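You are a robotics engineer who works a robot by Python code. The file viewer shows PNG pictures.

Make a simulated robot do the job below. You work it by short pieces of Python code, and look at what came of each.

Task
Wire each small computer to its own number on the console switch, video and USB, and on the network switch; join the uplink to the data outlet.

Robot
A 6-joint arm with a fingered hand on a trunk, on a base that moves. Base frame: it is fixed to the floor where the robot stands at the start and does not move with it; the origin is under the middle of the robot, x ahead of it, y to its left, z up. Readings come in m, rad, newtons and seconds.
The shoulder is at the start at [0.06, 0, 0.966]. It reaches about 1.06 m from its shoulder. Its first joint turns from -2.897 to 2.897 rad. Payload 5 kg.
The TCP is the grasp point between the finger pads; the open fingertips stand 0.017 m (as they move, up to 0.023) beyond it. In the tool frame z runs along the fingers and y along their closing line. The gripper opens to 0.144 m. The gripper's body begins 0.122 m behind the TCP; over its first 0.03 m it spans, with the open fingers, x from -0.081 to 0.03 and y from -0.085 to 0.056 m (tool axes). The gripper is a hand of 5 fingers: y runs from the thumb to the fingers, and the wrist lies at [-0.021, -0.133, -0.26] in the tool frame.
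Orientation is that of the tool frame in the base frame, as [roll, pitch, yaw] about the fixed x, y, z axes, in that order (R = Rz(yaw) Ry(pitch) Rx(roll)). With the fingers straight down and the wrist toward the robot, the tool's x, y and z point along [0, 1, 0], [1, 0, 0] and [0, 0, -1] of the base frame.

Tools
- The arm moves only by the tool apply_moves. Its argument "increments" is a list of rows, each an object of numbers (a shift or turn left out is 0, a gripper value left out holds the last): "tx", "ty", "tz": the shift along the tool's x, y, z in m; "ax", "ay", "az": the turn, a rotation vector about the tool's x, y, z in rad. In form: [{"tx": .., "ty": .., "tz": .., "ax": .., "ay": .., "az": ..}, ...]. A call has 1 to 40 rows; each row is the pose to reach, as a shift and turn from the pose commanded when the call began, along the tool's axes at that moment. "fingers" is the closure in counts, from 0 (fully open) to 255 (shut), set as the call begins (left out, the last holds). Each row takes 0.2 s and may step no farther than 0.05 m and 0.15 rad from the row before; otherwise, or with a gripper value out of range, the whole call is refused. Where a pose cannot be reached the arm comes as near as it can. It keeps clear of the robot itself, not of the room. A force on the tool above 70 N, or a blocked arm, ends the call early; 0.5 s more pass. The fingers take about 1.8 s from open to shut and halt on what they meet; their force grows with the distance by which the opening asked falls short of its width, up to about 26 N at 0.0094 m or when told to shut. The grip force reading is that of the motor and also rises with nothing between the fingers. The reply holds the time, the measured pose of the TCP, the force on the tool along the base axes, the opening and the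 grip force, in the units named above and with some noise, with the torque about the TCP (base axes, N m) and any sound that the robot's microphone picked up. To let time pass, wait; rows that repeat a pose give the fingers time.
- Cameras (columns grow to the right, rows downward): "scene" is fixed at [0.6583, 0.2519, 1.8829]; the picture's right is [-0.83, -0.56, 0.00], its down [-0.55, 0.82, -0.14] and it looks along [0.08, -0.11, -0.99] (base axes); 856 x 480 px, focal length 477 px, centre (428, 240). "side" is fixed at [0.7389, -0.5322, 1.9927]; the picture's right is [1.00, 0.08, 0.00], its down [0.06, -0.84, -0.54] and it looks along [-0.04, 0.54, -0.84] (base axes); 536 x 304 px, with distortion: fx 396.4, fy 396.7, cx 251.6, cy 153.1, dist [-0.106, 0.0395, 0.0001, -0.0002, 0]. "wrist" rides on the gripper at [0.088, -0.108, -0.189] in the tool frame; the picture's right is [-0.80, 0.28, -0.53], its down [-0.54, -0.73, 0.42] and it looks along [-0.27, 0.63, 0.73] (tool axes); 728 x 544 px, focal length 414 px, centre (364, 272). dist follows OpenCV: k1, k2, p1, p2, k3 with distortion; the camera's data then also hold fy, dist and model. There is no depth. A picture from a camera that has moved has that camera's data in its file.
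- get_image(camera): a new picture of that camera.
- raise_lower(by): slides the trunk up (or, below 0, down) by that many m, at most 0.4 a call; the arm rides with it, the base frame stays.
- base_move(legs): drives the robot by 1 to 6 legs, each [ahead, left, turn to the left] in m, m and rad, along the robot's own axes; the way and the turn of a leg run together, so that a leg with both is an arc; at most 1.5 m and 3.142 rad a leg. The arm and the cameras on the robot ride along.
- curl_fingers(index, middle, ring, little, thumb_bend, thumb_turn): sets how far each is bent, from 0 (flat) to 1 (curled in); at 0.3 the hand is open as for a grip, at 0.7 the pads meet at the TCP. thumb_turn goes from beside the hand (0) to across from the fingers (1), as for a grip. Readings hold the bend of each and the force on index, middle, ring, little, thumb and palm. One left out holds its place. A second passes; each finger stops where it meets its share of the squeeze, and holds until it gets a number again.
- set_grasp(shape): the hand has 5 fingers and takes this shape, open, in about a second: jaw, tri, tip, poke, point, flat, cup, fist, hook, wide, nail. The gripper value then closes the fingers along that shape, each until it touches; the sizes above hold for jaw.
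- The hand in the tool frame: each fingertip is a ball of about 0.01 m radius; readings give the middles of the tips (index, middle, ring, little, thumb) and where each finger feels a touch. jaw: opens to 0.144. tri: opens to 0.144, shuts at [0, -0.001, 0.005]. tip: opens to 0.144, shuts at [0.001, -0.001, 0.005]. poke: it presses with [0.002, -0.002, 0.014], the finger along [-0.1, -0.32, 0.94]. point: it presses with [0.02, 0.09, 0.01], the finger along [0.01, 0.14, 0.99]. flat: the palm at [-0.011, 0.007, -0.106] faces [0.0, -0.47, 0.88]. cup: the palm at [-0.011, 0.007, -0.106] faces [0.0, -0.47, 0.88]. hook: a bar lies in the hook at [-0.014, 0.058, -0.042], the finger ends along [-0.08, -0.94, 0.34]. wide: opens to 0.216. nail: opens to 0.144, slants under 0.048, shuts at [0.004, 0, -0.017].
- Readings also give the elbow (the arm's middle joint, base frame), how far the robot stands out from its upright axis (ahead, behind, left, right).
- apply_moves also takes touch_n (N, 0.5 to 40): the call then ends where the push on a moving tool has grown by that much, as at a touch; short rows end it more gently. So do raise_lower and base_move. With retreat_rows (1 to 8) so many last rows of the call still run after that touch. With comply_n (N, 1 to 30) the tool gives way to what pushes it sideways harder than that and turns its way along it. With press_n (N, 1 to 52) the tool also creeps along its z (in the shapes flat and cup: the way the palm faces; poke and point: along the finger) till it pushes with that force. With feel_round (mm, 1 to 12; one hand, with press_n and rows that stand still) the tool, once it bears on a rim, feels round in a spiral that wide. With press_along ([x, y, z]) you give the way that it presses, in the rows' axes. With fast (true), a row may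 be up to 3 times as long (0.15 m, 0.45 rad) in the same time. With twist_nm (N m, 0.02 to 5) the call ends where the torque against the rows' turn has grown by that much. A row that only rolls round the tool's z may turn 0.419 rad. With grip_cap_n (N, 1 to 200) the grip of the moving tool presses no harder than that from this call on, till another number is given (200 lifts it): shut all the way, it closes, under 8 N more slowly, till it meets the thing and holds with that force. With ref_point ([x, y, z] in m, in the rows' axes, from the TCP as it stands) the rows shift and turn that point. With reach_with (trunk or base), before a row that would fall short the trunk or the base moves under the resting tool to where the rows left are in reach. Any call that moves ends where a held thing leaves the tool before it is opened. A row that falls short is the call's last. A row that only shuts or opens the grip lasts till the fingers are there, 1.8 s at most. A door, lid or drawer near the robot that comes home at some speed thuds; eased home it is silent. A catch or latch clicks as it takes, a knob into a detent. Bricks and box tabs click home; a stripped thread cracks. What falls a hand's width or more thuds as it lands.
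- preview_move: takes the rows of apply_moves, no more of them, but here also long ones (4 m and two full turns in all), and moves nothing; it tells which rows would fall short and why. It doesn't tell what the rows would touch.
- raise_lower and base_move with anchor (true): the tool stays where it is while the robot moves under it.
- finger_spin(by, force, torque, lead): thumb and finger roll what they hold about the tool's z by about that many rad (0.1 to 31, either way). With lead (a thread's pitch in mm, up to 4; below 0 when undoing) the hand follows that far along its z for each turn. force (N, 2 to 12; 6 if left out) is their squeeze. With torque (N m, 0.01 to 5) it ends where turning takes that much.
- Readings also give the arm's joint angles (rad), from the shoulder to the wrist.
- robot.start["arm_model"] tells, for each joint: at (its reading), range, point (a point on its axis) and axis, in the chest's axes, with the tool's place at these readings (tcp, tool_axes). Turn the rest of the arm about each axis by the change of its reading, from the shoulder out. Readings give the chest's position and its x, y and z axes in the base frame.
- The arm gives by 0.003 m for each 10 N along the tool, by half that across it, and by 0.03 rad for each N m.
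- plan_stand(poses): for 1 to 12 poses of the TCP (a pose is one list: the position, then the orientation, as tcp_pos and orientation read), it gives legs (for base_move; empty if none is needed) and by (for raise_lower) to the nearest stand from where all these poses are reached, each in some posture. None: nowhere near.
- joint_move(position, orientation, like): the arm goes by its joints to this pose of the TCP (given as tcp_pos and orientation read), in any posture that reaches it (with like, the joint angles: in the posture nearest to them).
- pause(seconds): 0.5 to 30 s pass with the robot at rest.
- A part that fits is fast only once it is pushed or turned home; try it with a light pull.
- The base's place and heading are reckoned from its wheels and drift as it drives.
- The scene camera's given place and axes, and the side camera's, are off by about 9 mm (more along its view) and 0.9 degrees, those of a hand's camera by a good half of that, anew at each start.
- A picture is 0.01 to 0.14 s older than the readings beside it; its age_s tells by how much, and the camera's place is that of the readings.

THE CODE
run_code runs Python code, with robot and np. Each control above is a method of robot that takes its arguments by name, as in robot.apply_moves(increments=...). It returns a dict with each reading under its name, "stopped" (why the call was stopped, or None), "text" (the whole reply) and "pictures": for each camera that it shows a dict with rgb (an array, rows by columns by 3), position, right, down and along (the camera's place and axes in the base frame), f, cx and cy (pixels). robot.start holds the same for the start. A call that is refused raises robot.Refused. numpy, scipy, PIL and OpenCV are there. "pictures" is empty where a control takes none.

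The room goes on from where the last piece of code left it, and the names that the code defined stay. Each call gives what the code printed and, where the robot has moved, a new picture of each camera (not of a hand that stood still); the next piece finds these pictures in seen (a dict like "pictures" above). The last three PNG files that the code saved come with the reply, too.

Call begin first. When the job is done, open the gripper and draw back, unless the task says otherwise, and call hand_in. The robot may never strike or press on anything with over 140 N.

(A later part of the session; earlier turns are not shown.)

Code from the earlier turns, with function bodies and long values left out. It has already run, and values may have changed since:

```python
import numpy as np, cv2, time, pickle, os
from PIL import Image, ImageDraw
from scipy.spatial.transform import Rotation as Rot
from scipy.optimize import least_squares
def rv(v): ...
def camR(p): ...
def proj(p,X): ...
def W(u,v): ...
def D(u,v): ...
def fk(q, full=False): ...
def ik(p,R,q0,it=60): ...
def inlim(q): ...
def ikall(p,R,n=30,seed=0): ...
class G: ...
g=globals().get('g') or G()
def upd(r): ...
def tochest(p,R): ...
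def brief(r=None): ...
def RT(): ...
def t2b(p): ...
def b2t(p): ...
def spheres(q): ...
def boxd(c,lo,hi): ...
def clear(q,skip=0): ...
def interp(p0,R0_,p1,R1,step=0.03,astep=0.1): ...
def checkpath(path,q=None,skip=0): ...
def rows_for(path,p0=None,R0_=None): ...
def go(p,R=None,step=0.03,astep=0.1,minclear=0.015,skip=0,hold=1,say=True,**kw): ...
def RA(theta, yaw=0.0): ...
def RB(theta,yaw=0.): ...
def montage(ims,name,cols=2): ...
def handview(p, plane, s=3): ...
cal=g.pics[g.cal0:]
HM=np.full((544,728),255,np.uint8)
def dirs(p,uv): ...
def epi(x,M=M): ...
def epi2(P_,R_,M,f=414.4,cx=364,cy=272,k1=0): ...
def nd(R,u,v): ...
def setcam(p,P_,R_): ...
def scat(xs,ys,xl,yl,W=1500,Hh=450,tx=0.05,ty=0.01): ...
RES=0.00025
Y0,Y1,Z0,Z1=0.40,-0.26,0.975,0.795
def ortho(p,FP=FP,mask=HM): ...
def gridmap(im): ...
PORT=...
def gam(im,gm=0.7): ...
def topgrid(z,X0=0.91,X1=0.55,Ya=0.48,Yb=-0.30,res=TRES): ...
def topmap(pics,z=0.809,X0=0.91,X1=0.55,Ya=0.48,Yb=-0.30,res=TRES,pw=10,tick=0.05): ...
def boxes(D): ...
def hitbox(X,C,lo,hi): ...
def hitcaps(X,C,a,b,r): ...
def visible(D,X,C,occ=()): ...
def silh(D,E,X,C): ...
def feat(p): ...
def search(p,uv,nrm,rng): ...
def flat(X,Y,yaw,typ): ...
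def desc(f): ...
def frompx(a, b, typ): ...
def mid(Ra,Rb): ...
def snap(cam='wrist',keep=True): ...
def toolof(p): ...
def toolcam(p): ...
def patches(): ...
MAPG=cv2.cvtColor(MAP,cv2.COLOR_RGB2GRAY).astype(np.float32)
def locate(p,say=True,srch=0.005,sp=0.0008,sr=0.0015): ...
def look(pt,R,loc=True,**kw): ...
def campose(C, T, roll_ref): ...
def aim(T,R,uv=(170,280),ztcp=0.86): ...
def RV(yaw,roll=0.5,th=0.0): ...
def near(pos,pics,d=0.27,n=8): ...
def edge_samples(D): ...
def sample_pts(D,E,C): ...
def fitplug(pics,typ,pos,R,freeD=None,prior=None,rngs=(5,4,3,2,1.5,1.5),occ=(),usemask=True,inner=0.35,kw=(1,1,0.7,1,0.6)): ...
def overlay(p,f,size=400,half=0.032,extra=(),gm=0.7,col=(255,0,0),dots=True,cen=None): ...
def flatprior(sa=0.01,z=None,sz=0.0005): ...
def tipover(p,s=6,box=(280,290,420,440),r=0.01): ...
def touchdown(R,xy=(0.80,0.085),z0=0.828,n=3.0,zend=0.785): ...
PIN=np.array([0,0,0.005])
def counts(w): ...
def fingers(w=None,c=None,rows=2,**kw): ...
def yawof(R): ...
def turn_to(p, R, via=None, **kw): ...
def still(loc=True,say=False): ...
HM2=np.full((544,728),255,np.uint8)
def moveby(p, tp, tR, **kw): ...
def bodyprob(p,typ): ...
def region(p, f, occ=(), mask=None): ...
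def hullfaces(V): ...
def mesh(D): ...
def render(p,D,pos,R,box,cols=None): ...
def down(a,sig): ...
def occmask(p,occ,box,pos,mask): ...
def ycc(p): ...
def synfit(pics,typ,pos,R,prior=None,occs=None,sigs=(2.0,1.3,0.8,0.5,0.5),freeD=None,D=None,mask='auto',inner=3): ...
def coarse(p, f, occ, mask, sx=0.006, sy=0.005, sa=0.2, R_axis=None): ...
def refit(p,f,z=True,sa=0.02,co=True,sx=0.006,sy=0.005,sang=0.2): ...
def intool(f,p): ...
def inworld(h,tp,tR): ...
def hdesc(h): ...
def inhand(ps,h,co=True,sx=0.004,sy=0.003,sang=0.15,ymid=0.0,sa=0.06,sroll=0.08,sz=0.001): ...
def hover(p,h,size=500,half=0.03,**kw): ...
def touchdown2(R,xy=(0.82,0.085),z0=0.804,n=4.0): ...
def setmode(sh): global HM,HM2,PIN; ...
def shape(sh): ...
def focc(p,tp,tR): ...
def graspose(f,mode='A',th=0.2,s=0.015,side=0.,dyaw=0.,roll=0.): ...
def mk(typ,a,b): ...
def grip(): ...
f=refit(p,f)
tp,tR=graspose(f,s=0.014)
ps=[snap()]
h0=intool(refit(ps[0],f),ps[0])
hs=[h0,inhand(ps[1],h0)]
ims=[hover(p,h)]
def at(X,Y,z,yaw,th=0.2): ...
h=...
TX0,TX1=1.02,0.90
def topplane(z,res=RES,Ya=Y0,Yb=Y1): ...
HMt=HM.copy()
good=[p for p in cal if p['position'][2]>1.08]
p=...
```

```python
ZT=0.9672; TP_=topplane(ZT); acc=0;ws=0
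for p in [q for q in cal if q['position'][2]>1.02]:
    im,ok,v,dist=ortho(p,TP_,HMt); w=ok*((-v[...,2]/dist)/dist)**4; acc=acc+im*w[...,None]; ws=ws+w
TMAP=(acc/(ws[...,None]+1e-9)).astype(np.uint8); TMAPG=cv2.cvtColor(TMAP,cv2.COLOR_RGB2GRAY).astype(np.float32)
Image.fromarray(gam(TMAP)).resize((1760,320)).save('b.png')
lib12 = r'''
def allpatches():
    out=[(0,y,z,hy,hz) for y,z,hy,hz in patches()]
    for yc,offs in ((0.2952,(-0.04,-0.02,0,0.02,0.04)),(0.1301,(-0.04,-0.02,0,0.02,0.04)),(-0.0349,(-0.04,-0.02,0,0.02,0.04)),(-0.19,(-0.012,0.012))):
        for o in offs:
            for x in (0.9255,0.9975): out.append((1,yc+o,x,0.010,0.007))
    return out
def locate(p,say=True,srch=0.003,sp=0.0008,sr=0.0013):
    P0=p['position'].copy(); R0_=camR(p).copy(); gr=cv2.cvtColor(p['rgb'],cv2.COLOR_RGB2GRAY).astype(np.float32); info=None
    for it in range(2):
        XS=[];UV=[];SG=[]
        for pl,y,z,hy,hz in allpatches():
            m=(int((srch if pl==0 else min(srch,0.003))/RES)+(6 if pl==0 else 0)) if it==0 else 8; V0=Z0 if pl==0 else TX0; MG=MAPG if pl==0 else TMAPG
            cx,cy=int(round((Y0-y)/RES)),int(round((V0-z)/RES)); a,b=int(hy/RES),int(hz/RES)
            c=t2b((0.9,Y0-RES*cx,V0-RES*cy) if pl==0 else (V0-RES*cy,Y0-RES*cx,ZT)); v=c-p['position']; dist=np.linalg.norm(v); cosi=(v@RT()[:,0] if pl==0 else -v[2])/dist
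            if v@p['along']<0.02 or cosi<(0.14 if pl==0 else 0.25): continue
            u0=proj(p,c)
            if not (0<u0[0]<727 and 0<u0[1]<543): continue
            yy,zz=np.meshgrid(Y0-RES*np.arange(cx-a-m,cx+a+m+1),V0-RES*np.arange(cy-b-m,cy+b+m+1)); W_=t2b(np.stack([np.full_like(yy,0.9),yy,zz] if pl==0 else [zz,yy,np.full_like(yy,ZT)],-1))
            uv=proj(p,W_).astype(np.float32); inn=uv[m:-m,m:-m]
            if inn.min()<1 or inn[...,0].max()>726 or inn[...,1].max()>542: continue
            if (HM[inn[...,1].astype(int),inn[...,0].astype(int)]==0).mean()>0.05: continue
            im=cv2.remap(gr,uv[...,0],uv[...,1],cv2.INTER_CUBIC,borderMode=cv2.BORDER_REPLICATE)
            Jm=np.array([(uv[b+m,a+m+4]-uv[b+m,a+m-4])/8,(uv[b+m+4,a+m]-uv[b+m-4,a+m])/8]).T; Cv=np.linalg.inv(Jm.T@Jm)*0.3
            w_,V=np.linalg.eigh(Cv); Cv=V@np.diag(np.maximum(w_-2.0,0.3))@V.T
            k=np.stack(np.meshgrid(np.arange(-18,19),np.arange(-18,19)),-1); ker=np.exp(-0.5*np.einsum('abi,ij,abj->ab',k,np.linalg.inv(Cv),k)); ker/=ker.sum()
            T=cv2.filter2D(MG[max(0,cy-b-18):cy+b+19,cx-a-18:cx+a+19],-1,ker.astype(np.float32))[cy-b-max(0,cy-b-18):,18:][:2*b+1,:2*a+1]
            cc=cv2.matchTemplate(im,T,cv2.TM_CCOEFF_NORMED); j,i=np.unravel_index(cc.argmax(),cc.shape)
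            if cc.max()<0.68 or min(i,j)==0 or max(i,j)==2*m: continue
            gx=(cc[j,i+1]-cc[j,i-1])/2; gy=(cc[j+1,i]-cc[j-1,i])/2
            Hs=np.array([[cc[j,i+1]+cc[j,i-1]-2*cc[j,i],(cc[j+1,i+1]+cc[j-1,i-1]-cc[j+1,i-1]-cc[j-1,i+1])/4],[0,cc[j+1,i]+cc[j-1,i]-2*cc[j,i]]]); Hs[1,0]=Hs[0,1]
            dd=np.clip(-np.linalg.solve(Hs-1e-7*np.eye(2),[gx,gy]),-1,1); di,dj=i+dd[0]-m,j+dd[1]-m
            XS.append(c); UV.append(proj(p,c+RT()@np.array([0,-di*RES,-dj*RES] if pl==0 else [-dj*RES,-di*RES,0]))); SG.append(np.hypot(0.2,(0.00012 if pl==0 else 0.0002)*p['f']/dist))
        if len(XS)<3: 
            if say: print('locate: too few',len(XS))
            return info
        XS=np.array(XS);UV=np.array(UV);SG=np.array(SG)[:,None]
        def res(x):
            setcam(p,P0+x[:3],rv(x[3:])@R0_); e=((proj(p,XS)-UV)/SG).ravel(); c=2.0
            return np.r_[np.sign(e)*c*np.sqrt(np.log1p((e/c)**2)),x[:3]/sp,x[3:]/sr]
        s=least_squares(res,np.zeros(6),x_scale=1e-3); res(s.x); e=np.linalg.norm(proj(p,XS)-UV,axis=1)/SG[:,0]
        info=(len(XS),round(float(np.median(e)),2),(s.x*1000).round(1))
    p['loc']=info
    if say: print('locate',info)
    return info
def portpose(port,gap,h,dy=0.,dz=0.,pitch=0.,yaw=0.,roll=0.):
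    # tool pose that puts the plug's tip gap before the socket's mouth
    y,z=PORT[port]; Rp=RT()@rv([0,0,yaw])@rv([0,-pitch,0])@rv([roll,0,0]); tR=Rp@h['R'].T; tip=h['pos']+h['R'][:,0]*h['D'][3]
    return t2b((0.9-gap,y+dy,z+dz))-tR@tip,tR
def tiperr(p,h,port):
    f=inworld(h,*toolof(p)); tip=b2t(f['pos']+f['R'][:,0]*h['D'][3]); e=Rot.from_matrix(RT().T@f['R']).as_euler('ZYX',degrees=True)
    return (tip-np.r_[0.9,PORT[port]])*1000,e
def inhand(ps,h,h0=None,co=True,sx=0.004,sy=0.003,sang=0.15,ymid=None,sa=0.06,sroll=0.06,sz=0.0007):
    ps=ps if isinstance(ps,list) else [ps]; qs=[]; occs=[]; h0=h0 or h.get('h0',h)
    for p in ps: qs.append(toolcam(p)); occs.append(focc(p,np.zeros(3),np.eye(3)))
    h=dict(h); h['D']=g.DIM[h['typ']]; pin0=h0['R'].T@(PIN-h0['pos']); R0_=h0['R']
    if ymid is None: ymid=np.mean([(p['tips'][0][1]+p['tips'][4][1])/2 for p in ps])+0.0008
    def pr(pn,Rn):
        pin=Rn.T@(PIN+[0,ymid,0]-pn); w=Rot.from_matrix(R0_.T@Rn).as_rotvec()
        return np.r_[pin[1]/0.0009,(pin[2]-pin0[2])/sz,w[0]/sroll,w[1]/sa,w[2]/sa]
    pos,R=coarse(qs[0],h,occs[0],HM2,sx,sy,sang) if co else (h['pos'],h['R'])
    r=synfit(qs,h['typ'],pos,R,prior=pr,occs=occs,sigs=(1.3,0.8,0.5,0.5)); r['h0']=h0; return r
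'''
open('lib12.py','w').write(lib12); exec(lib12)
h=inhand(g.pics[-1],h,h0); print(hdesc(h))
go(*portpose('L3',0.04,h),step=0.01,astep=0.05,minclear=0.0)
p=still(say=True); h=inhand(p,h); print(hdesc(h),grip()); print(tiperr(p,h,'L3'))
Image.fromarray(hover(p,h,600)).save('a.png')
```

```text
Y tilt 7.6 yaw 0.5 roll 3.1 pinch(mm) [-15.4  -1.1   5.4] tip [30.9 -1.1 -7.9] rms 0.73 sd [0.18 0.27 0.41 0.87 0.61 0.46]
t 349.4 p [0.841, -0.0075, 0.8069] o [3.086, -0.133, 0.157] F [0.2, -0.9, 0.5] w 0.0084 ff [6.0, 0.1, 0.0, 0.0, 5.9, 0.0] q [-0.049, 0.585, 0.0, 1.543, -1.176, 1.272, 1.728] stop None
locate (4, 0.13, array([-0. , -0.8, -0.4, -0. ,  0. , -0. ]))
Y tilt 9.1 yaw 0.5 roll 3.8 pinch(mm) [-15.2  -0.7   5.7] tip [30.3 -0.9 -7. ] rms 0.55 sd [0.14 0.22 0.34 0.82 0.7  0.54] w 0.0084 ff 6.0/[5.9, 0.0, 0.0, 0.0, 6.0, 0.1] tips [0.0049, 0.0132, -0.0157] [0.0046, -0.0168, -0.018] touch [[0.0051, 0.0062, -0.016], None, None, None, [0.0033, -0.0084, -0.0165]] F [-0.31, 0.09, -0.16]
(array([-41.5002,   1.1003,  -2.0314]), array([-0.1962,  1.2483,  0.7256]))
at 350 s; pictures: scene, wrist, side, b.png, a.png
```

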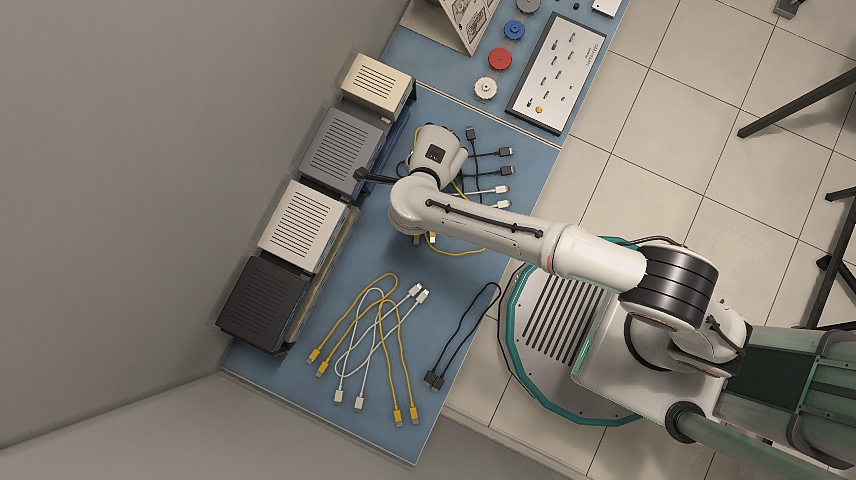

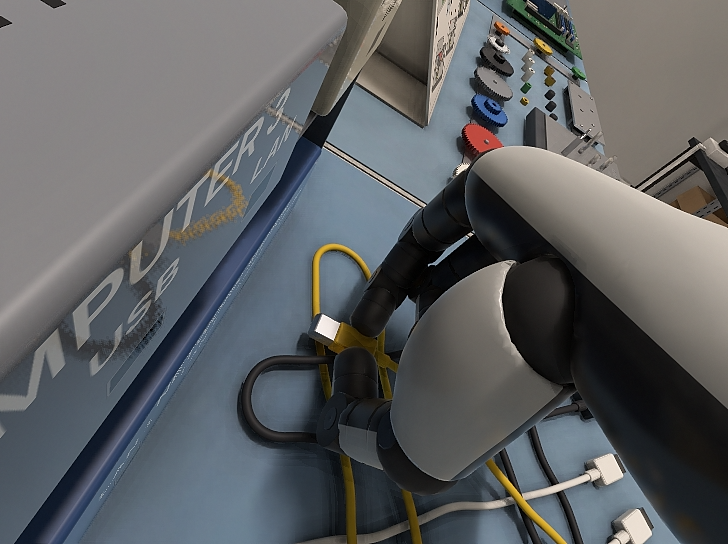

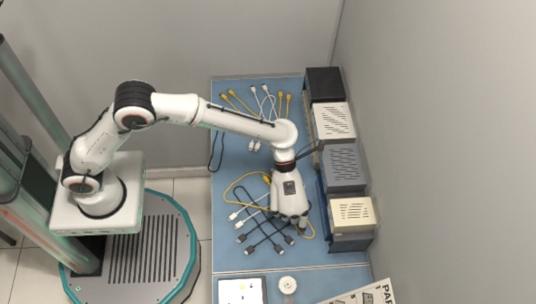

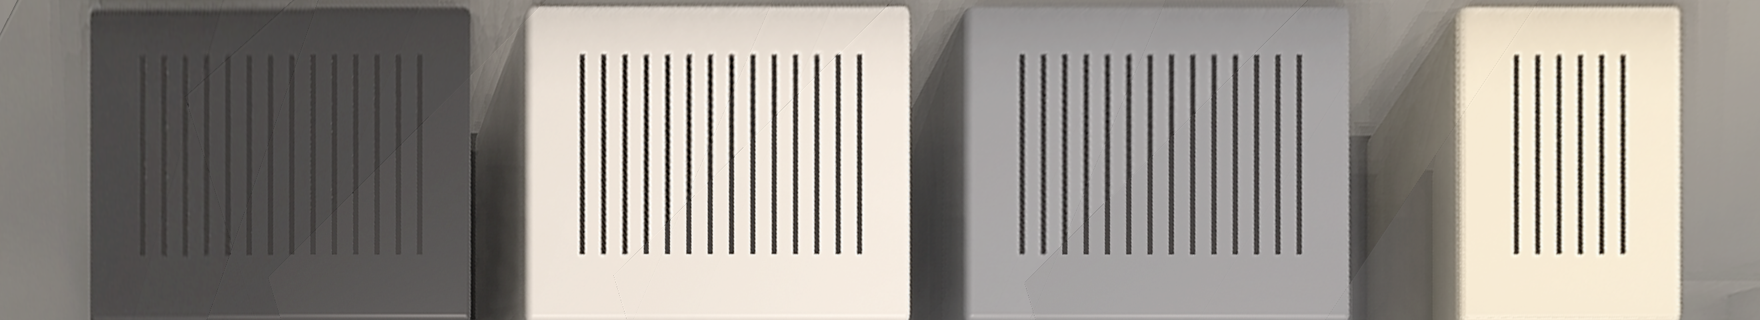

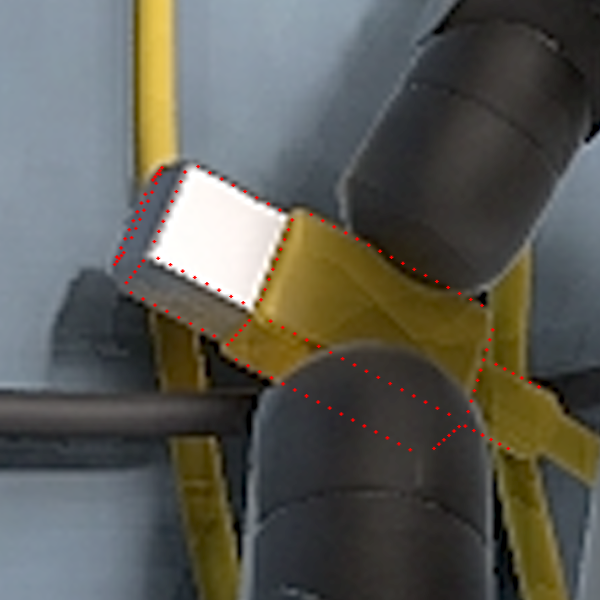

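```python
moveby(p,*portpose('UP',0.06,h,dz=0.003),step=0.01,minclear=-0.005,say=False)
p=still(say=True); h=inhand(p,h); print(hdesc(h)); print(tiperr(p,h,'UP')); ims=[hover(p,h)]
for k in range(2):
    moveby(p,*portpose('UP',0.055,h),step=0.01,minclear=-0.005,say=False)
    p=still(say=True); h=inhand(p,h); print(hdesc(h)); print(tiperr(p,h,'UP')); ims.append(hover(p,h))
print('cam',b2t(p['position']),clear(g.q,2),grip())
montage(ims,'a.png',3)
```

```text
locate (9, 0.21, array([-0. , -0.8, -0.4,  0.4, -0. ,  0.4]))
Y tilt 7.5 yaw 0.2 roll 3.1 pinch(mm) [-15.4  -1.3   5.2] tip [30.8 -1.5 -8.2] rms 0.74 sd [0.14 0.21 0.34 0.82 0.62 0.43]
(array([-59.1342,   0.5486,   5.155 ]), array([ 0.6856, -1.0243, -0.5806]))
locate (6, 0.37, array([-0.2, -0.5, -0.9, -0.1,  0.7, -0. ]))
Y tilt 7.9 yaw -0.3 roll 4.3 pinch(mm) [-15.4  -1.2   5.4] tip [30.8 -1.8 -7.8] rms 0.53 sd [0.16 0.26 0.39 0.81 0.58 0.44]
(array([-55.4596,   0.3297,  -1.4255]), array([0.272 , 0.5466, 0.9809]))
locate (6, 0.21, array([ 0.3, -0. , -0.5, -0.3,  0.9,  0.7]))
Y tilt 7.8 yaw -0.4 roll 3.1 pinch(mm) [-15.4  -1.4   5.3] tip [30.8 -1.8 -7.9] rms 0.61 sd [0.16 0.25 0.37 0.93 0.61 0.43]
(array([-54.2765,   0.2003,  -0.1483]), array([ 0.3227, -0.3823, -0.9138]))
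cam [ 0.8723 -0.0601  1.0023] (np.float64(0.0152), 'hand(0.003, -0.054, -0.025)', 'table') w 0.0079 ff 6.3/[5.7, 0.0, 0.0, 0.0, 5.8, 0.1] tips [0.0048, 0.0139, -0.0154] [0.0046, -0.0168, -0.018] touch [[0.0049, 0.0054, -0.0151], None, None, None, [0.0028, -0.0091, -0.0163]] F [0.11, 0.0, -0.35]
at 355 s; pictures: scene, wrist, side, a.png
```

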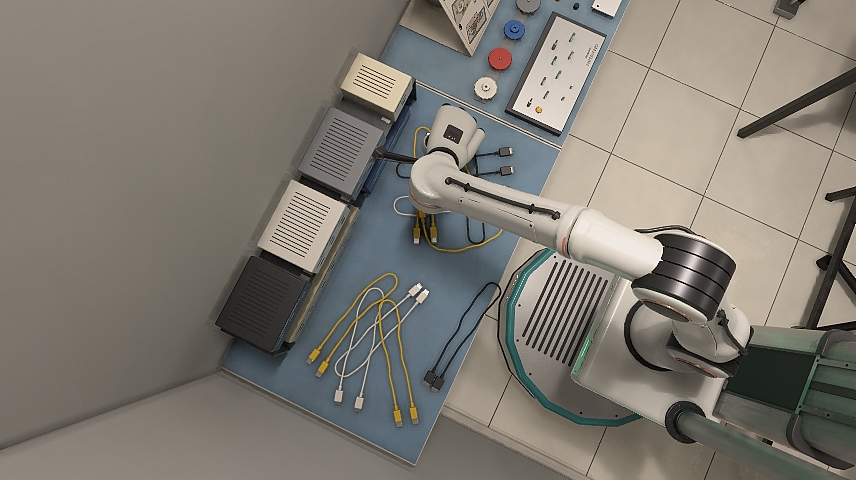

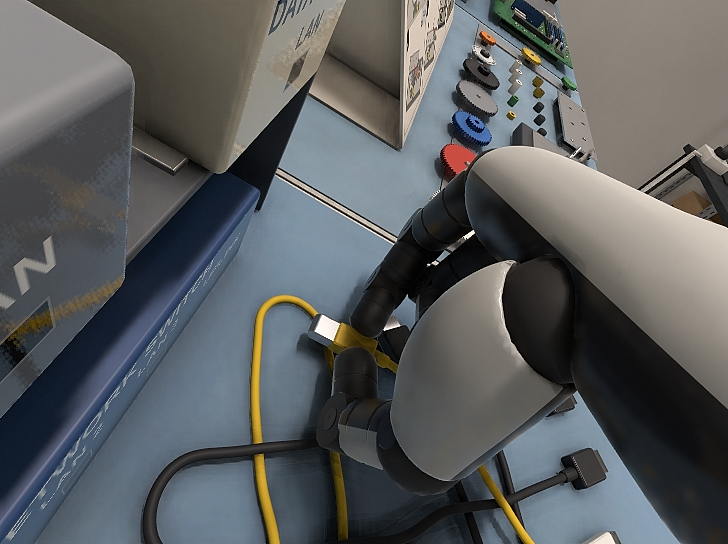

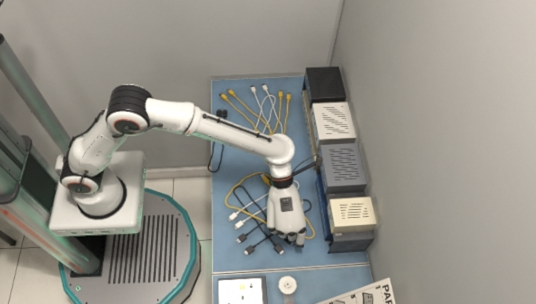

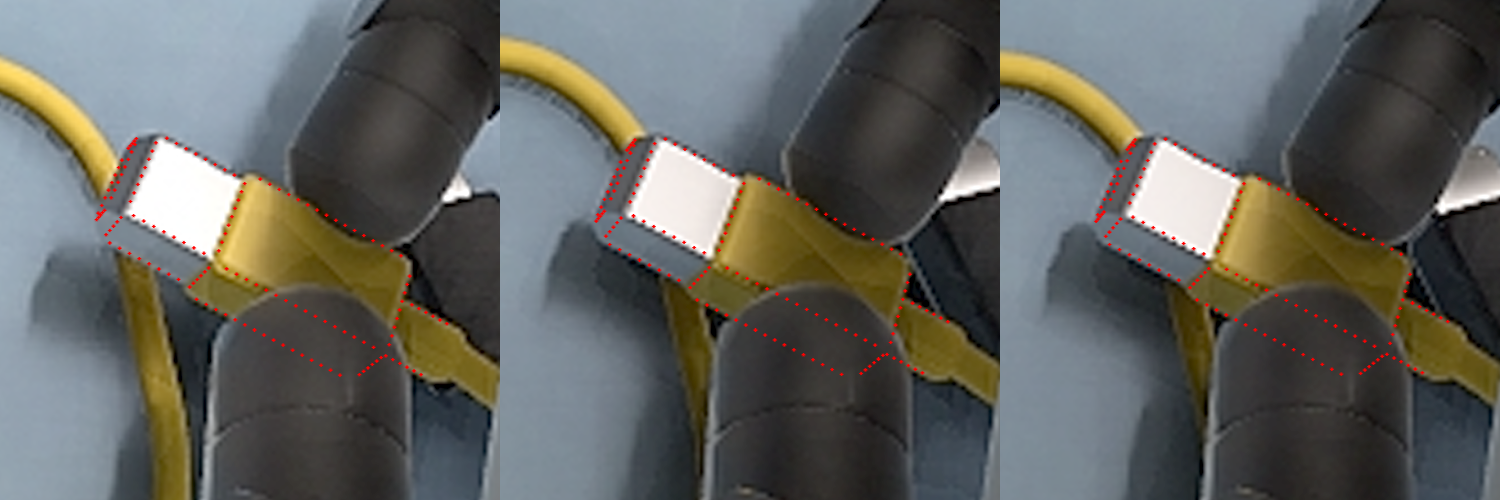

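```python
moveby(p,*portpose('UP',0.005,h,pitch=0.02),step=0.004,minclear=-0.01,touch_n=5)
for k in range(3):
    p=still(say=True); e,a=tiperr(p,h,'UP'); print(e,a, 'raw',tiperr(dict(p,position=p['raw'][0]+p['raw'][1]@g.dct),h,'UP')[0])
    if max(abs(e[1]),abs(e[2]))<0.5: break
    moveby(p,*portpose('UP',0.005,h,pitch=0.02),step=0.004,minclear=-0.01,say=False)
print('cam',b2t(p['position']),grip())
```

```text
t 358.1 p [0.8858, -0.056, 0.8072] o [3.081, -0.155, 0.144] F [-0.7, -0.3, 0.9] w 0.008 ff [5.6, 0.0, 0.0, 0.0, 5.6, 0.1] q [0.035, 0.675, 0.0, 1.4, -1.178, 1.248, 1.669] stop None
locate: too few 0
[-4.281  -0.0247 -0.3626] [-0.2919 -1.1084 -0.4104] raw [-4.7718  0.5073 -0.9673]
cam [ 0.9213 -0.0622  1.0035] w 0.0081 ff 6.4/[5.4, 0.0, 0.0, 0.0, 5.5, 0.1] tips [0.0039, 0.0129, -0.0159] [0.004, -0.0179, -0.0182] touch [[0.0035, 0.0054, -0.0124], None, None, None, [0.0028, -0.0089, -0.0151]] F [0.04, -0.36, 0.01]
at 359 s; pictures: scene, wrist, side
```

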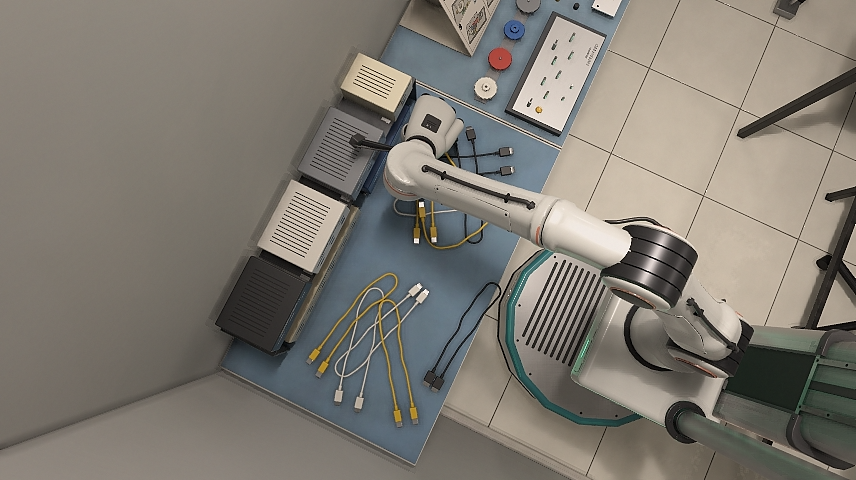

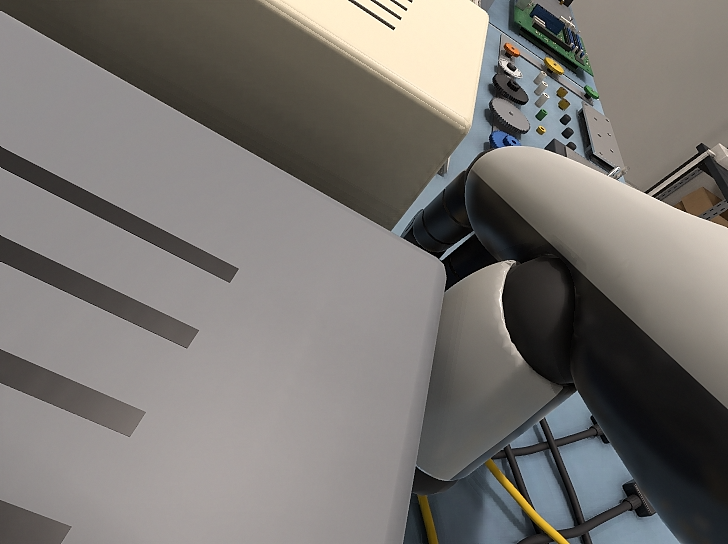

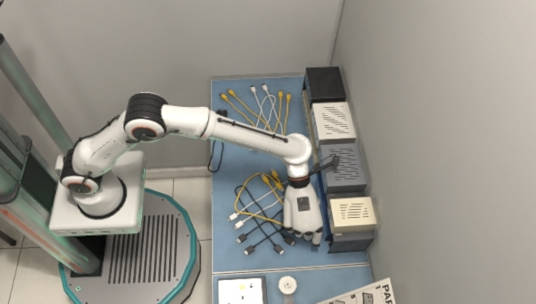

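```python
TP_=topplane(ZT); im,ok,v,dist=ortho(p,TP_,HM); sl=(slice(280,480),slice(1700,2050))
a=im[sl]*ok[sl][...,None]; b=TMAP[sl]; c=np.stack([a[...,0],b[...,1],b[...,1]],-1)
montage([cv2.resize(x_,None,fx=1.6,fy=1.6) for x_ in (a,b,c)],'a.png',3)
```

```text
at 359 s; pictures: a.png
```

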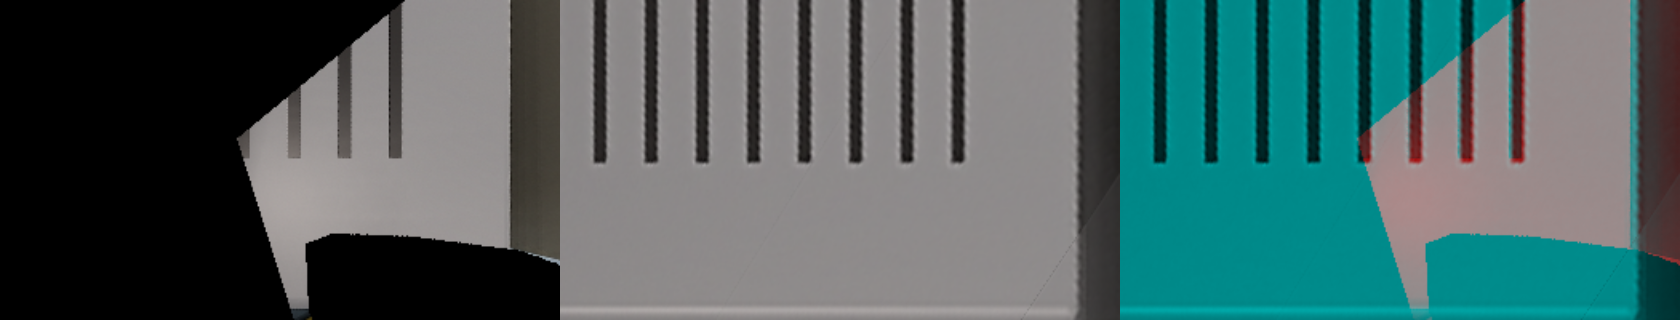

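```python
src=open('lib12.py').read()
src=src[:src.index('def allpatches')]+'''def allpatches():
    out=[(0,y,z,hy,hz) for y,z,hy,hz in patches()]
    for yc,n in ((0.2952,14),(0.1301,14),(-0.0349,14),(-0.19,6)):
        for k in range(n):
            out.append((1,yc+(k-(n-1)/2)*0.008,0.925,0.0035,0.003))
            if k%3==0: out.append((1,yc+(k-(n-1)/2)*0.008,0.9995,0.0035,0.004))
    return out
'''+src[src.index('def locate'):]
src=src.replace("if (HM[inn","if dist>0.09 and (HM[inn").replace("if v@p['along']<0.02 or","if (pl==1 and dist>0.22) or v@p['along']<0.02 or")
open('lib12.py','w').write(src); exec(src)
for k in range(3):
    p=still(say=True); e,a=tiperr(p,h,'UP'); print(e,a)
    if max(abs(e[1]),abs(e[2]))<0.6: break
    moveby(p,*portpose('UP',0.005,h,pitch=0.02),step=0.004,minclear=-0.01,say=False)
AXV=RT()[:,0]
r=go(g.p+AXV*0.009,step=0.001,minclear=-0.02,touch_n=4,hold=0); print(r['text'])
p=still(say=True); print(tiperr(p,h,'UP'),grip())
```

```text
locate (5, 0.59, array([-0.8, -0.5,  0.3, -0.3,  0. ,  1.1]))
[-5.0467 -0.4322 -0.058 ] [-0.231  -1.101  -0.4252]
t 361.4 p [0.8915, -0.0554, 0.8078] o [3.081, -0.155, 0.144] F [-0.7, 0.3, 1.2] w 0.0077 ff [7.8, 0.0, 0.1, 0.0, 7.7, 0.0] q [0.035, 0.691, 0.0, 1.374, -1.176, 1.257, 1.658] stop stopped in row 8: the force on the tool changed by as much as was asked; the commanded pose now lies on the row's line, as far along as the tool got
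time: 361.4
tcp_pos: [0.8915, -0.0554, 0.8078]
orientation: [3.081, -0.155, 0.144]
force: [-0.7, 0.3, 1.2]
torque: [0.02, -0.06, -0.03]
width: 0.0077
finger_force: 8.9
shape: nail
bend: [0.74, 1.0, 1.0, 1.0, 0.52, 1.0]
finger forces: [7.8, 0.0, 0.1, 0.0, 7.7, 0.0]
fingertips: [[0.0048, 0.0135, -0.016], [-0.0118, -0.0045, -0.0841], [-0.0347, -0.0056, -0.0927], [-0.0511, -0.0084, -0.1004], [0.0039, -0.0168, -0.0183]]
touch: [[0.0021, 0.0045, -0.0139], -, -, -, [0.0031, -0.0093, -0.0155]]
joint angles: [0.035, 0.691, 0.0, 1.374, -1.176, 1.257, 1.658]
elbow: [0.4313, 0.0441, 1.2107]
joints allow a turn about the tool's z of: [0.873, -1.047]
trunk travel left (down, up): [-0.375, 0.215]
robot x, y, heading: [0.1159, 0.0077, 0.143]
stands out: [0.829, 0.319, 0.319, 0.319]
chest position: [0.1185, 0.0085, 0.966]
chest axes: [[0.9901, 0.1401, -0.0015], [-0.1401, 0.9901, -0.0002], [0.0014, 0.0004, 1.0]]
stopped in row 8: the force on the tool changed by as much as was asked; the commanded pose now lies on the row's line, as far along as the tool got
locate (7, 0.25, array([-0.9,  0.1, -0.8,  0.2,  0.1,  0.8]))
(array([ 0.544 , -0.2209,  0.2186]), array([-0.2162, -1.0573, -0.4189])) w 0.0077 ff 9.0/[7.7, 0.1, 0.0, 0.0, 7.5, 0.0] tips [0.0048, 0.0135, -0.016] [0.0039, -0.0168, -0.0183] touch [[0.0029, 0.005, -0.0127], None, None, None, [0.0035, -0.0097, -0.0147]] F [-1.69, 0.33, -0.09]
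at 362 s; pictures: scene, wrist, side
```

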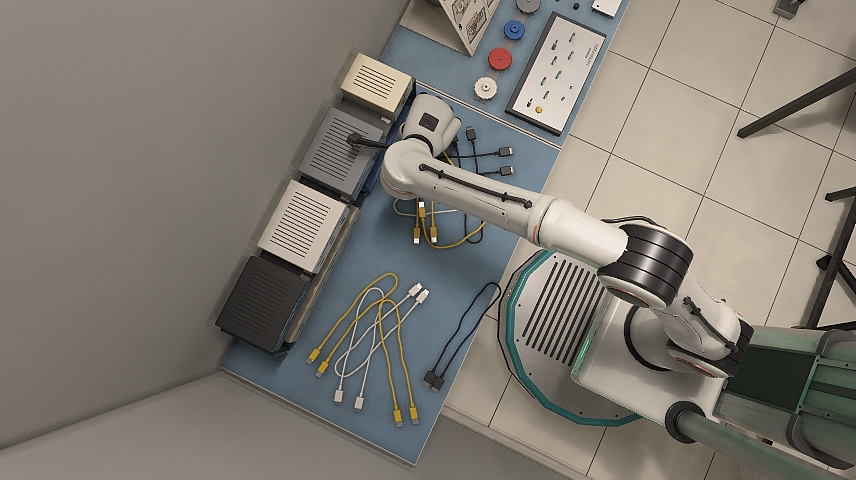

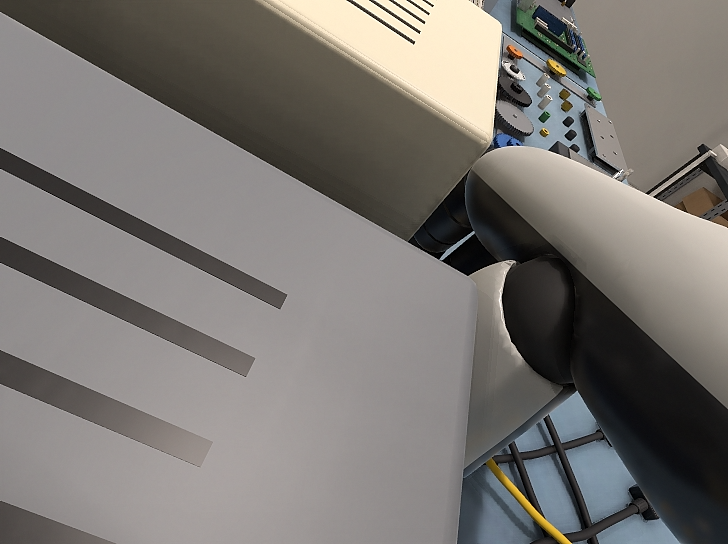

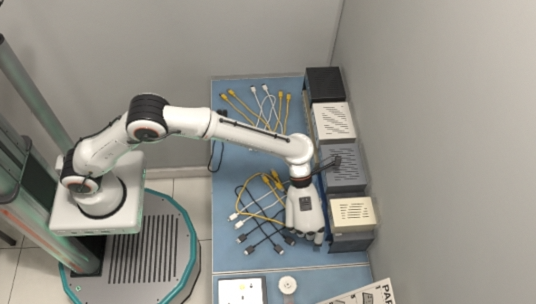

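```python
def nudge(d,rows=3,**kw):
    t=g.R.T@(RT()@np.asarray(d,float)); row=dict(tx=float(t[0]),ty=float(t[1]),tz=float(t[2]))
    return upd(robot.apply_moves(increments=[row]*rows,**kw))
def FT_(r=None):
    r=r or g.r; return RT().T@np.array(r.get('mean force',r['force']))
def state(h,port,loc=True):
    p=snap(keep=False); g.lastp=p
    if loc: locate(p,say=False)
    e,a=tiperr(p,h,port); r=g.r; snd=[l for l in r['text'].split('\n') if 'sound' in l or 'click' in l or 'heard' in l]
    print('tip',e.round(1),'F',FT_().round(1),'T',(RT().T@np.array(r['torque'])).round(2),'w',r['width'],'ff',r['finger forces'],'loc',p.get('loc',[0])[0] if p.get('loc') else 0,snd,r['stopped'] or '')
    return e
for k in range(8):
    nudge([0.0006,0,0]); e=state(h,'UP')
    if FT_()[0]<-6.5: break
print(grip())
```

```text
tip [ 0.6 -0.2  0.1] F [-2.8 -0.2  0.2] T [ 0.02 -0.04 -0.03] w 0.0077 ff [10.7, 0.2, 0.0, 0.0, 10.4, 0.0] loc 7 [] 
tip [ 0.9 -0.3  0.2] F [-3.  -0.1  0.3] T [ 0.03 -0.03  0.01] w 0.0074 ff [11.3, 0.0, 0.1, 0.0, 11.0, 0.1] loc 7 [] 
tip [ 1.5 -0.   0.2] F [-5.2 -0.   0.5] T [-0.01 -0.05 -0.03] w 0.0073 ff [11.3, 0.1, 0.1, 0.1, 10.5, 0.0] loc 7 [] 
tip [ 1.8 -0.6  0.2] F [-6.9  0.2  0.7] T [-0.   -0.09 -0.03] w 0.0073 ff [11.2, 0.0, 0.0, 0.0, 10.7, 0.0] loc 7 [] 
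w 0.0073 ff 14.3/[11.2, 0.0, 0.0, 0.0, 10.7, 0.0] tips [0.0057, 0.0124, -0.0162] [0.0022, -0.017, -0.0177] touch [[0.004, 0.0054, -0.0139], None, None, None, [0.0027, -0.0093, -0.0161]] F [-6.84, -0.84, 0.7]
at 365 s; pictures: scene, wrist, side
```

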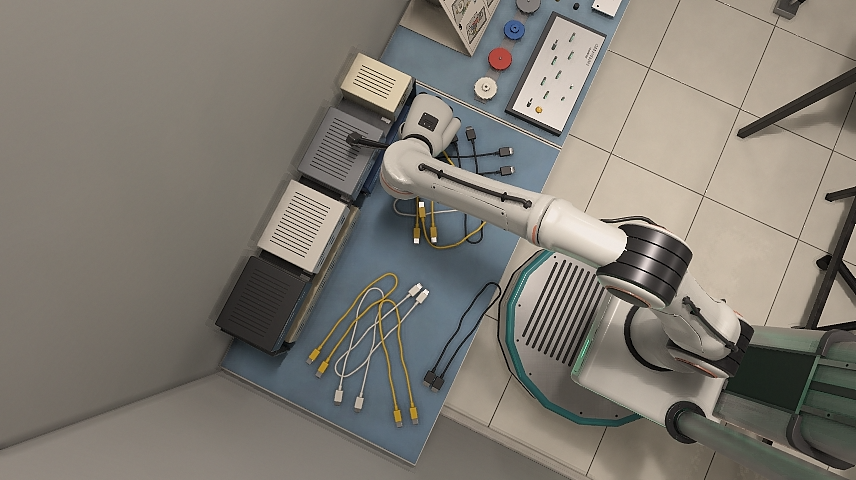

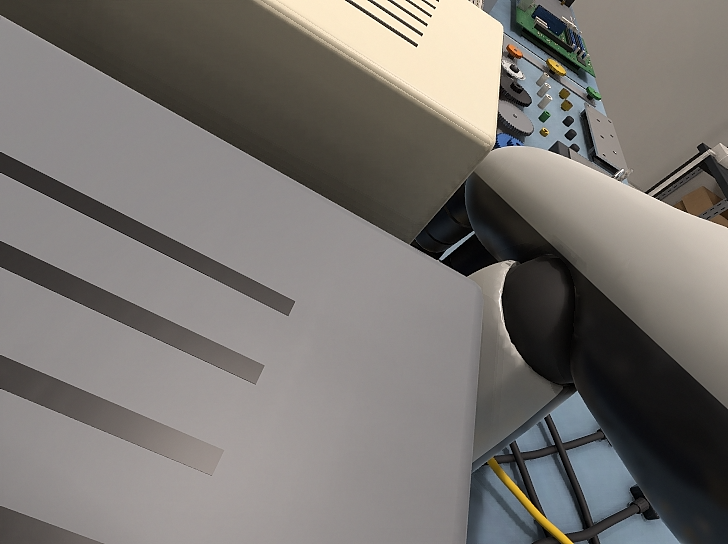

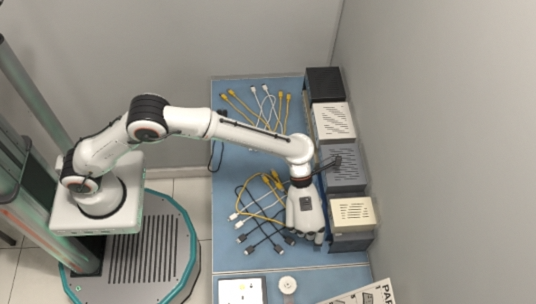

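```python
def seat(h,port,gap,dy,dz,tol=0.3,n=3,pitch=0.02,say=False):
    for k in range(n):
        p=snap(keep=False); locate(p,say=False); e,a=tiperr(p,h,port); d=np.array([-gap,dy,dz])-e
        if abs(d[1])<tol and abs(d[2])<tol*1.6 and abs(d[0])<1.0: break
        nudge(d/1000,rows=2)
    return e
def probe(h,port,depth=3.5,n=3.5,frm=None):
    r=go(g.p+AXV*(depth-frm[0])/1000,step=0.001,minclear=-0.03,touch_n=n,hold=0,say=False) if False else None
    L=(depth-frm[0])/1000; m=int(np.ceil(L/0.001)); t=g.R.T@AXV
    r=upd(robot.apply_moves(increments=[dict(tx=float(t[0]*L*k/m),ty=float(t[1]*L*k/m),tz=float(t[2]*L*k/m)) for k in range(1,m+1)],touch_n=n))
    st=r['stopped']; upd(robot.apply_moves(increments=[{}]*2)); g.r['stopped']='TOUCH' if st else None
    return state(h,port),bool(st)
nudge([-0.004,0,0])
for dy,dz in [(0.7,0),(-1.1,0),(1.6,0),(-2.0,0)]:
    e0=seat(h,'UP',2.0,dy,dz); print('from',e0.round(1))
    e,st=probe(h,'UP',frm=e0)
    if e[0]>2.2: break
    nudge([-0.003,0,0],rows=2)
```

```text
from [-2.1  1.5 -1.1]
tip [0.6 0.5 0.3] F [-2.4  0.2  0.3] T [-0.02 -0.03  0.  ] w 0.0075 ff [11.9, 0.0, 0.1, 0.0, 11.5, 0.0] loc 7 [] TOUCH
from [-2.3 -1.  -0.6]
tip [ 0.5 -0.3  0.3] F [-1.  -0.2  0. ] T [-0.03  0.02 -0.02] w 0.0075 ff [11.9, 0.1, 0.0, 0.1, 11.6, 0.0] loc 7 [] TOUCH
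from [-1.6  2.2  0. ]
tip [1.1 0.7 0. ] F [-0.5  0.2  0.3] T [-0.01 -0.04  0.01] w 0.0073 ff [11.8, 0.1, 0.0, 0.1, 11.9, 0.0] loc 7 [] TOUCH
from [-2.3 -1.3 -0.8]
tip [ 0.8 -3.  -0.5] F [-0.9  0.4 -0.1] T [ 0.01 -0.   -0.01] w 0.0075 ff [12.0, 0.0, 0.0, 0.0, 11.5, 0.0] loc 6 [] TOUCH
at 384 s; pictures: scene, wrist, side
```

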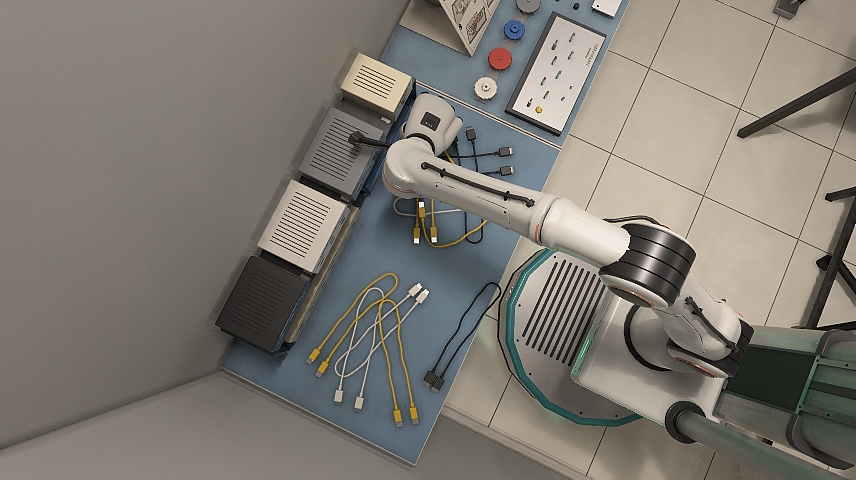

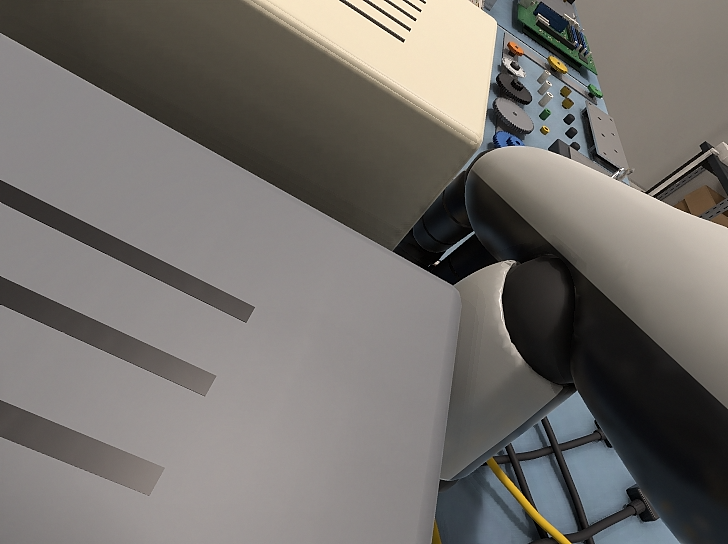

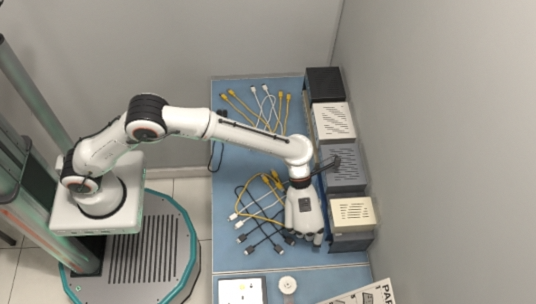

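```python
go(g.p-AXV*0.06,step=0.006,minclear=-0.02)
p=still(say=True); h2=inhand(p,h); print(hdesc(h)); print(hdesc(h2)); print(tiperr(p,h2,'UP'),grip())
h3=inhand(p,h,sz=0.01,sa=0.3,sroll=0.3); print(hdesc(h3))
montage([hover(p,h2,700,0.025),hover(p,h2,700,0.025,dots=False)],'a.png')
```

```text
t 386.1 p [0.8284, -0.0659, 0.8058] o [3.086, -0.156, 0.142] F [-0.5, 1.2, -0.3] w 0.0075 ff [12.0, 0.0, 0.0, 0.0, 11.2, 0.1] q [0.045, 0.525, 0.0, 1.642, -1.185, 1.162, 1.766] stop None
locate (7, 0.41, array([-0.1, -0.7,  0.5, -0.4,  1.1,  0.8]))
Y tilt 7.8 yaw -0.4 roll 3.1 pinch(mm) [-15.4  -1.4   5.3] tip [30.8 -1.8 -7.9] rms 0.61 sd [0.16 0.25 0.37 0.93 0.61 0.43]
Y tilt 10.4 yaw 1.3 roll 0.5 pinch(mm) [-14.6  -2.    5.3] tip [29.6 -1.4 -6.8] rms 0.78 sd [0.15 0.24 0.36 0.86 0.7  0.45]
(array([-63.4812,  -2.805 ,  -1.8947]), array([-2.0958,  1.587 , -2.6561])) w 0.0075 ff 14.1/[12.0, 0.0, 0.0, 0.0, 11.3, 0.1] tips [0.0053, 0.0126, -0.0157] [0.0045, -0.0174, -0.0181] touch [[0.0038, 0.0048, -0.0125], None, None, None, [0.0024, -0.0088, -0.0139]] F [0.37, -0.04, -0.19]
Y tilt 10.4 yaw 1.4 roll 0.3 pinch(mm) [-14.6  -1.8   5.8] tip [29.5 -1.2 -6.3] rms 0.78 sd [0.17 0.28 0.43 0.77 0.69 0.44]
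at 387 s; pictures: scene, wrist, side, a.png
```

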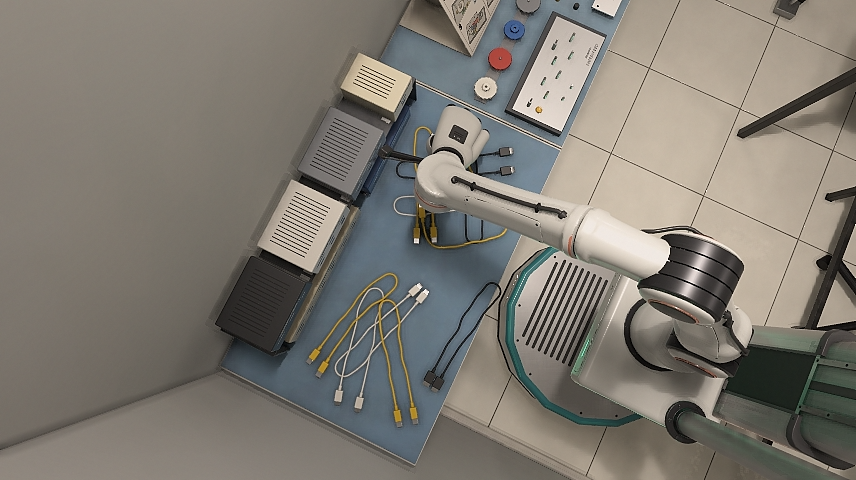

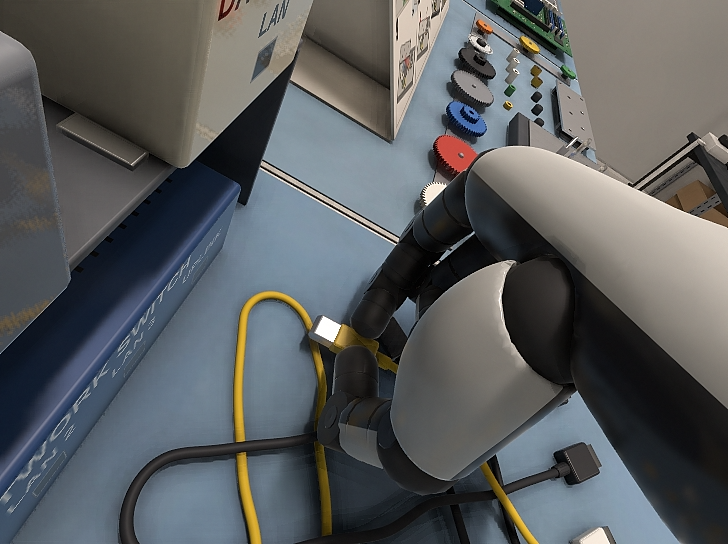

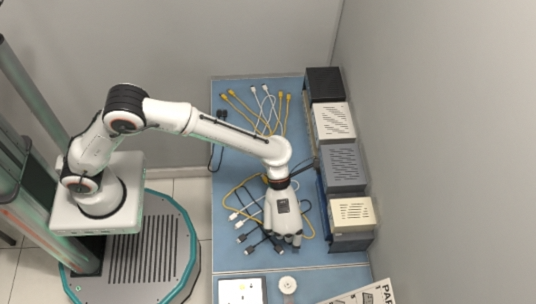

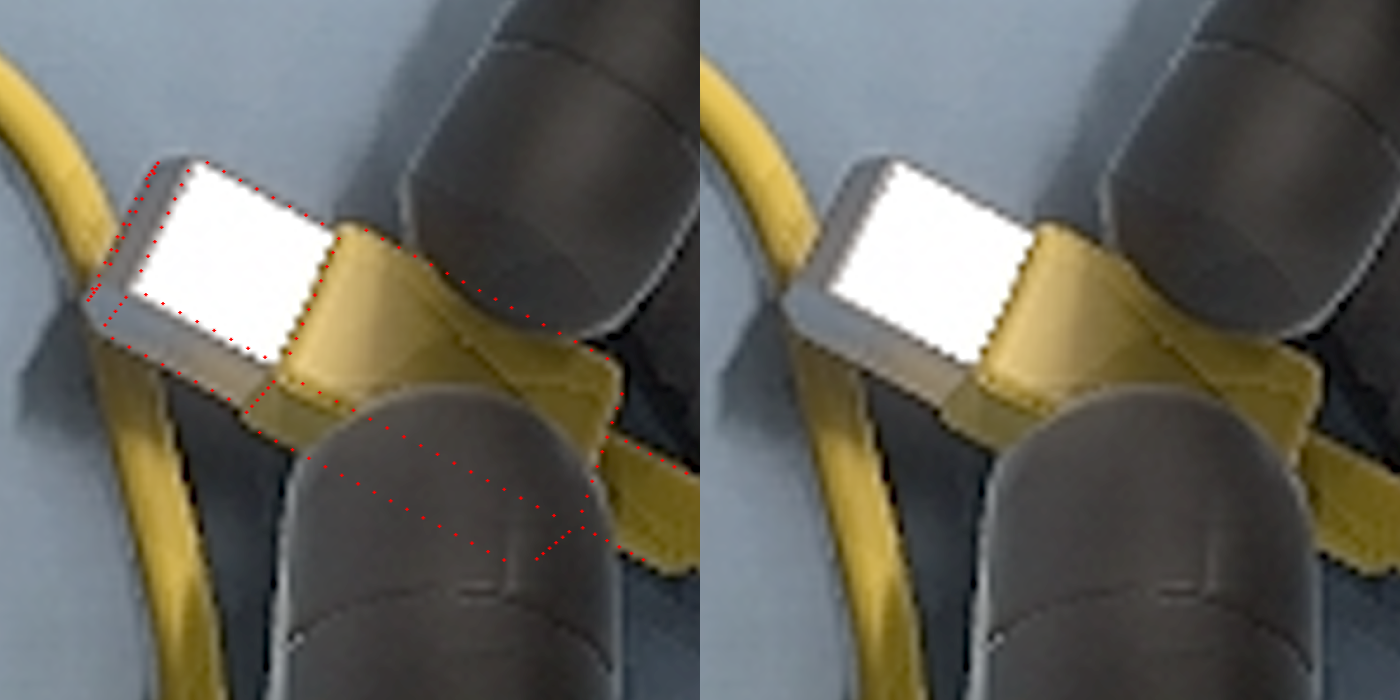

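```python
h=h2
moveby(p,*portpose('UP',0.004,h,pitch=0.0),step=0.004,minclear=-0.01,touch_n=5)
e0=seat(h,'UP',1.5,0,0); print(e0)
ax=[float(a) for a in g.R.T@AXV]
r=upd(robot.apply_moves(increments=[{}]*10,press_n=10,press_along=ax,feel_round=3,grip_cap_n=22)); print(r['text'])
state(h,'UP')
```

```text
t 390.3 p [0.8883, -0.0545, 0.8079] o [3.128, -0.186, 0.179] F [-0.6, 0.1, -0.7] w 0.0075 ff [11.9, 0.0, 0.0, 0.0, 11.3, 0.1] q [0.059, 0.641, 0.0, 1.443, -1.114, 1.143, 1.669] stop None
[-1.8807 -0.1634 -0.0633]
time: 399.5
tcp_pos: [0.8991, -0.0529, 0.8101]
orientation: [-3.134, -0.212, 0.191]
force: [-1.2, 0.8, 0.8]
mean force: [-5.14, -1.15, 1.04]
torque: [-0.01, -0.03, 0.03]
width: 0.006
finger_force: 21.9
shape: nail
bend: [0.74, 1.0, 1.0, 1.0, 0.53, 1.0]
finger forces: [17.0, 0.0, 0.1, 0.0, 18.8, 0.1]
fingertips: [[0.0054, 0.0123, -0.0157], [-0.0123, -0.0024, -0.083], [-0.0361, -0.0057, -0.0924], [-0.0531, -0.0085, -0.1005], [0.0044, -0.0158, -0.0179]]
touch: [[0.0011, 0.0043, -0.0111], -, -, -, [0.0002, -0.0088, -0.0097]]
joint angles: [0.068, 0.649, 0.0, 1.419, -1.082, 1.108, 1.653]
elbow: [0.4207, 0.0349, 1.2222]
joints allow a turn about the tool's z of: [1.047, -1.047]
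the tool went since the first touch: [0.0059, 0.0018, 0.0031]
trunk travel left (down, up): [-0.375, 0.215]
robot x, y, heading: [0.1161, 0.0077, 0.143]
stands out: [0.818, 0.319, 0.319, 0.319]
chest position: [0.1186, 0.0085, 0.9661]
chest axes: [[0.9901, 0.1402, -0.0014], [-0.1402, 0.9901, -0.0002], [0.0014, 0.0004, 1.0]]
stopped in row 10: it sank and bears again, or is held from two sides; the commanded pose is now the measured one
tip [8.4 0.8 4.2] F [-5.3 -0.4  1. ] T [-0.01 -0.03  0.03] w 0.006 ff [17.0, 0.0, 0.1, 0.0, 18.8, 0.1] loc 8 [] stopped in row 10: it sank and bears again, or is held from two sides; the commanded pose is now the measured one
at 400 s; pictures: scene, wrist, side
```

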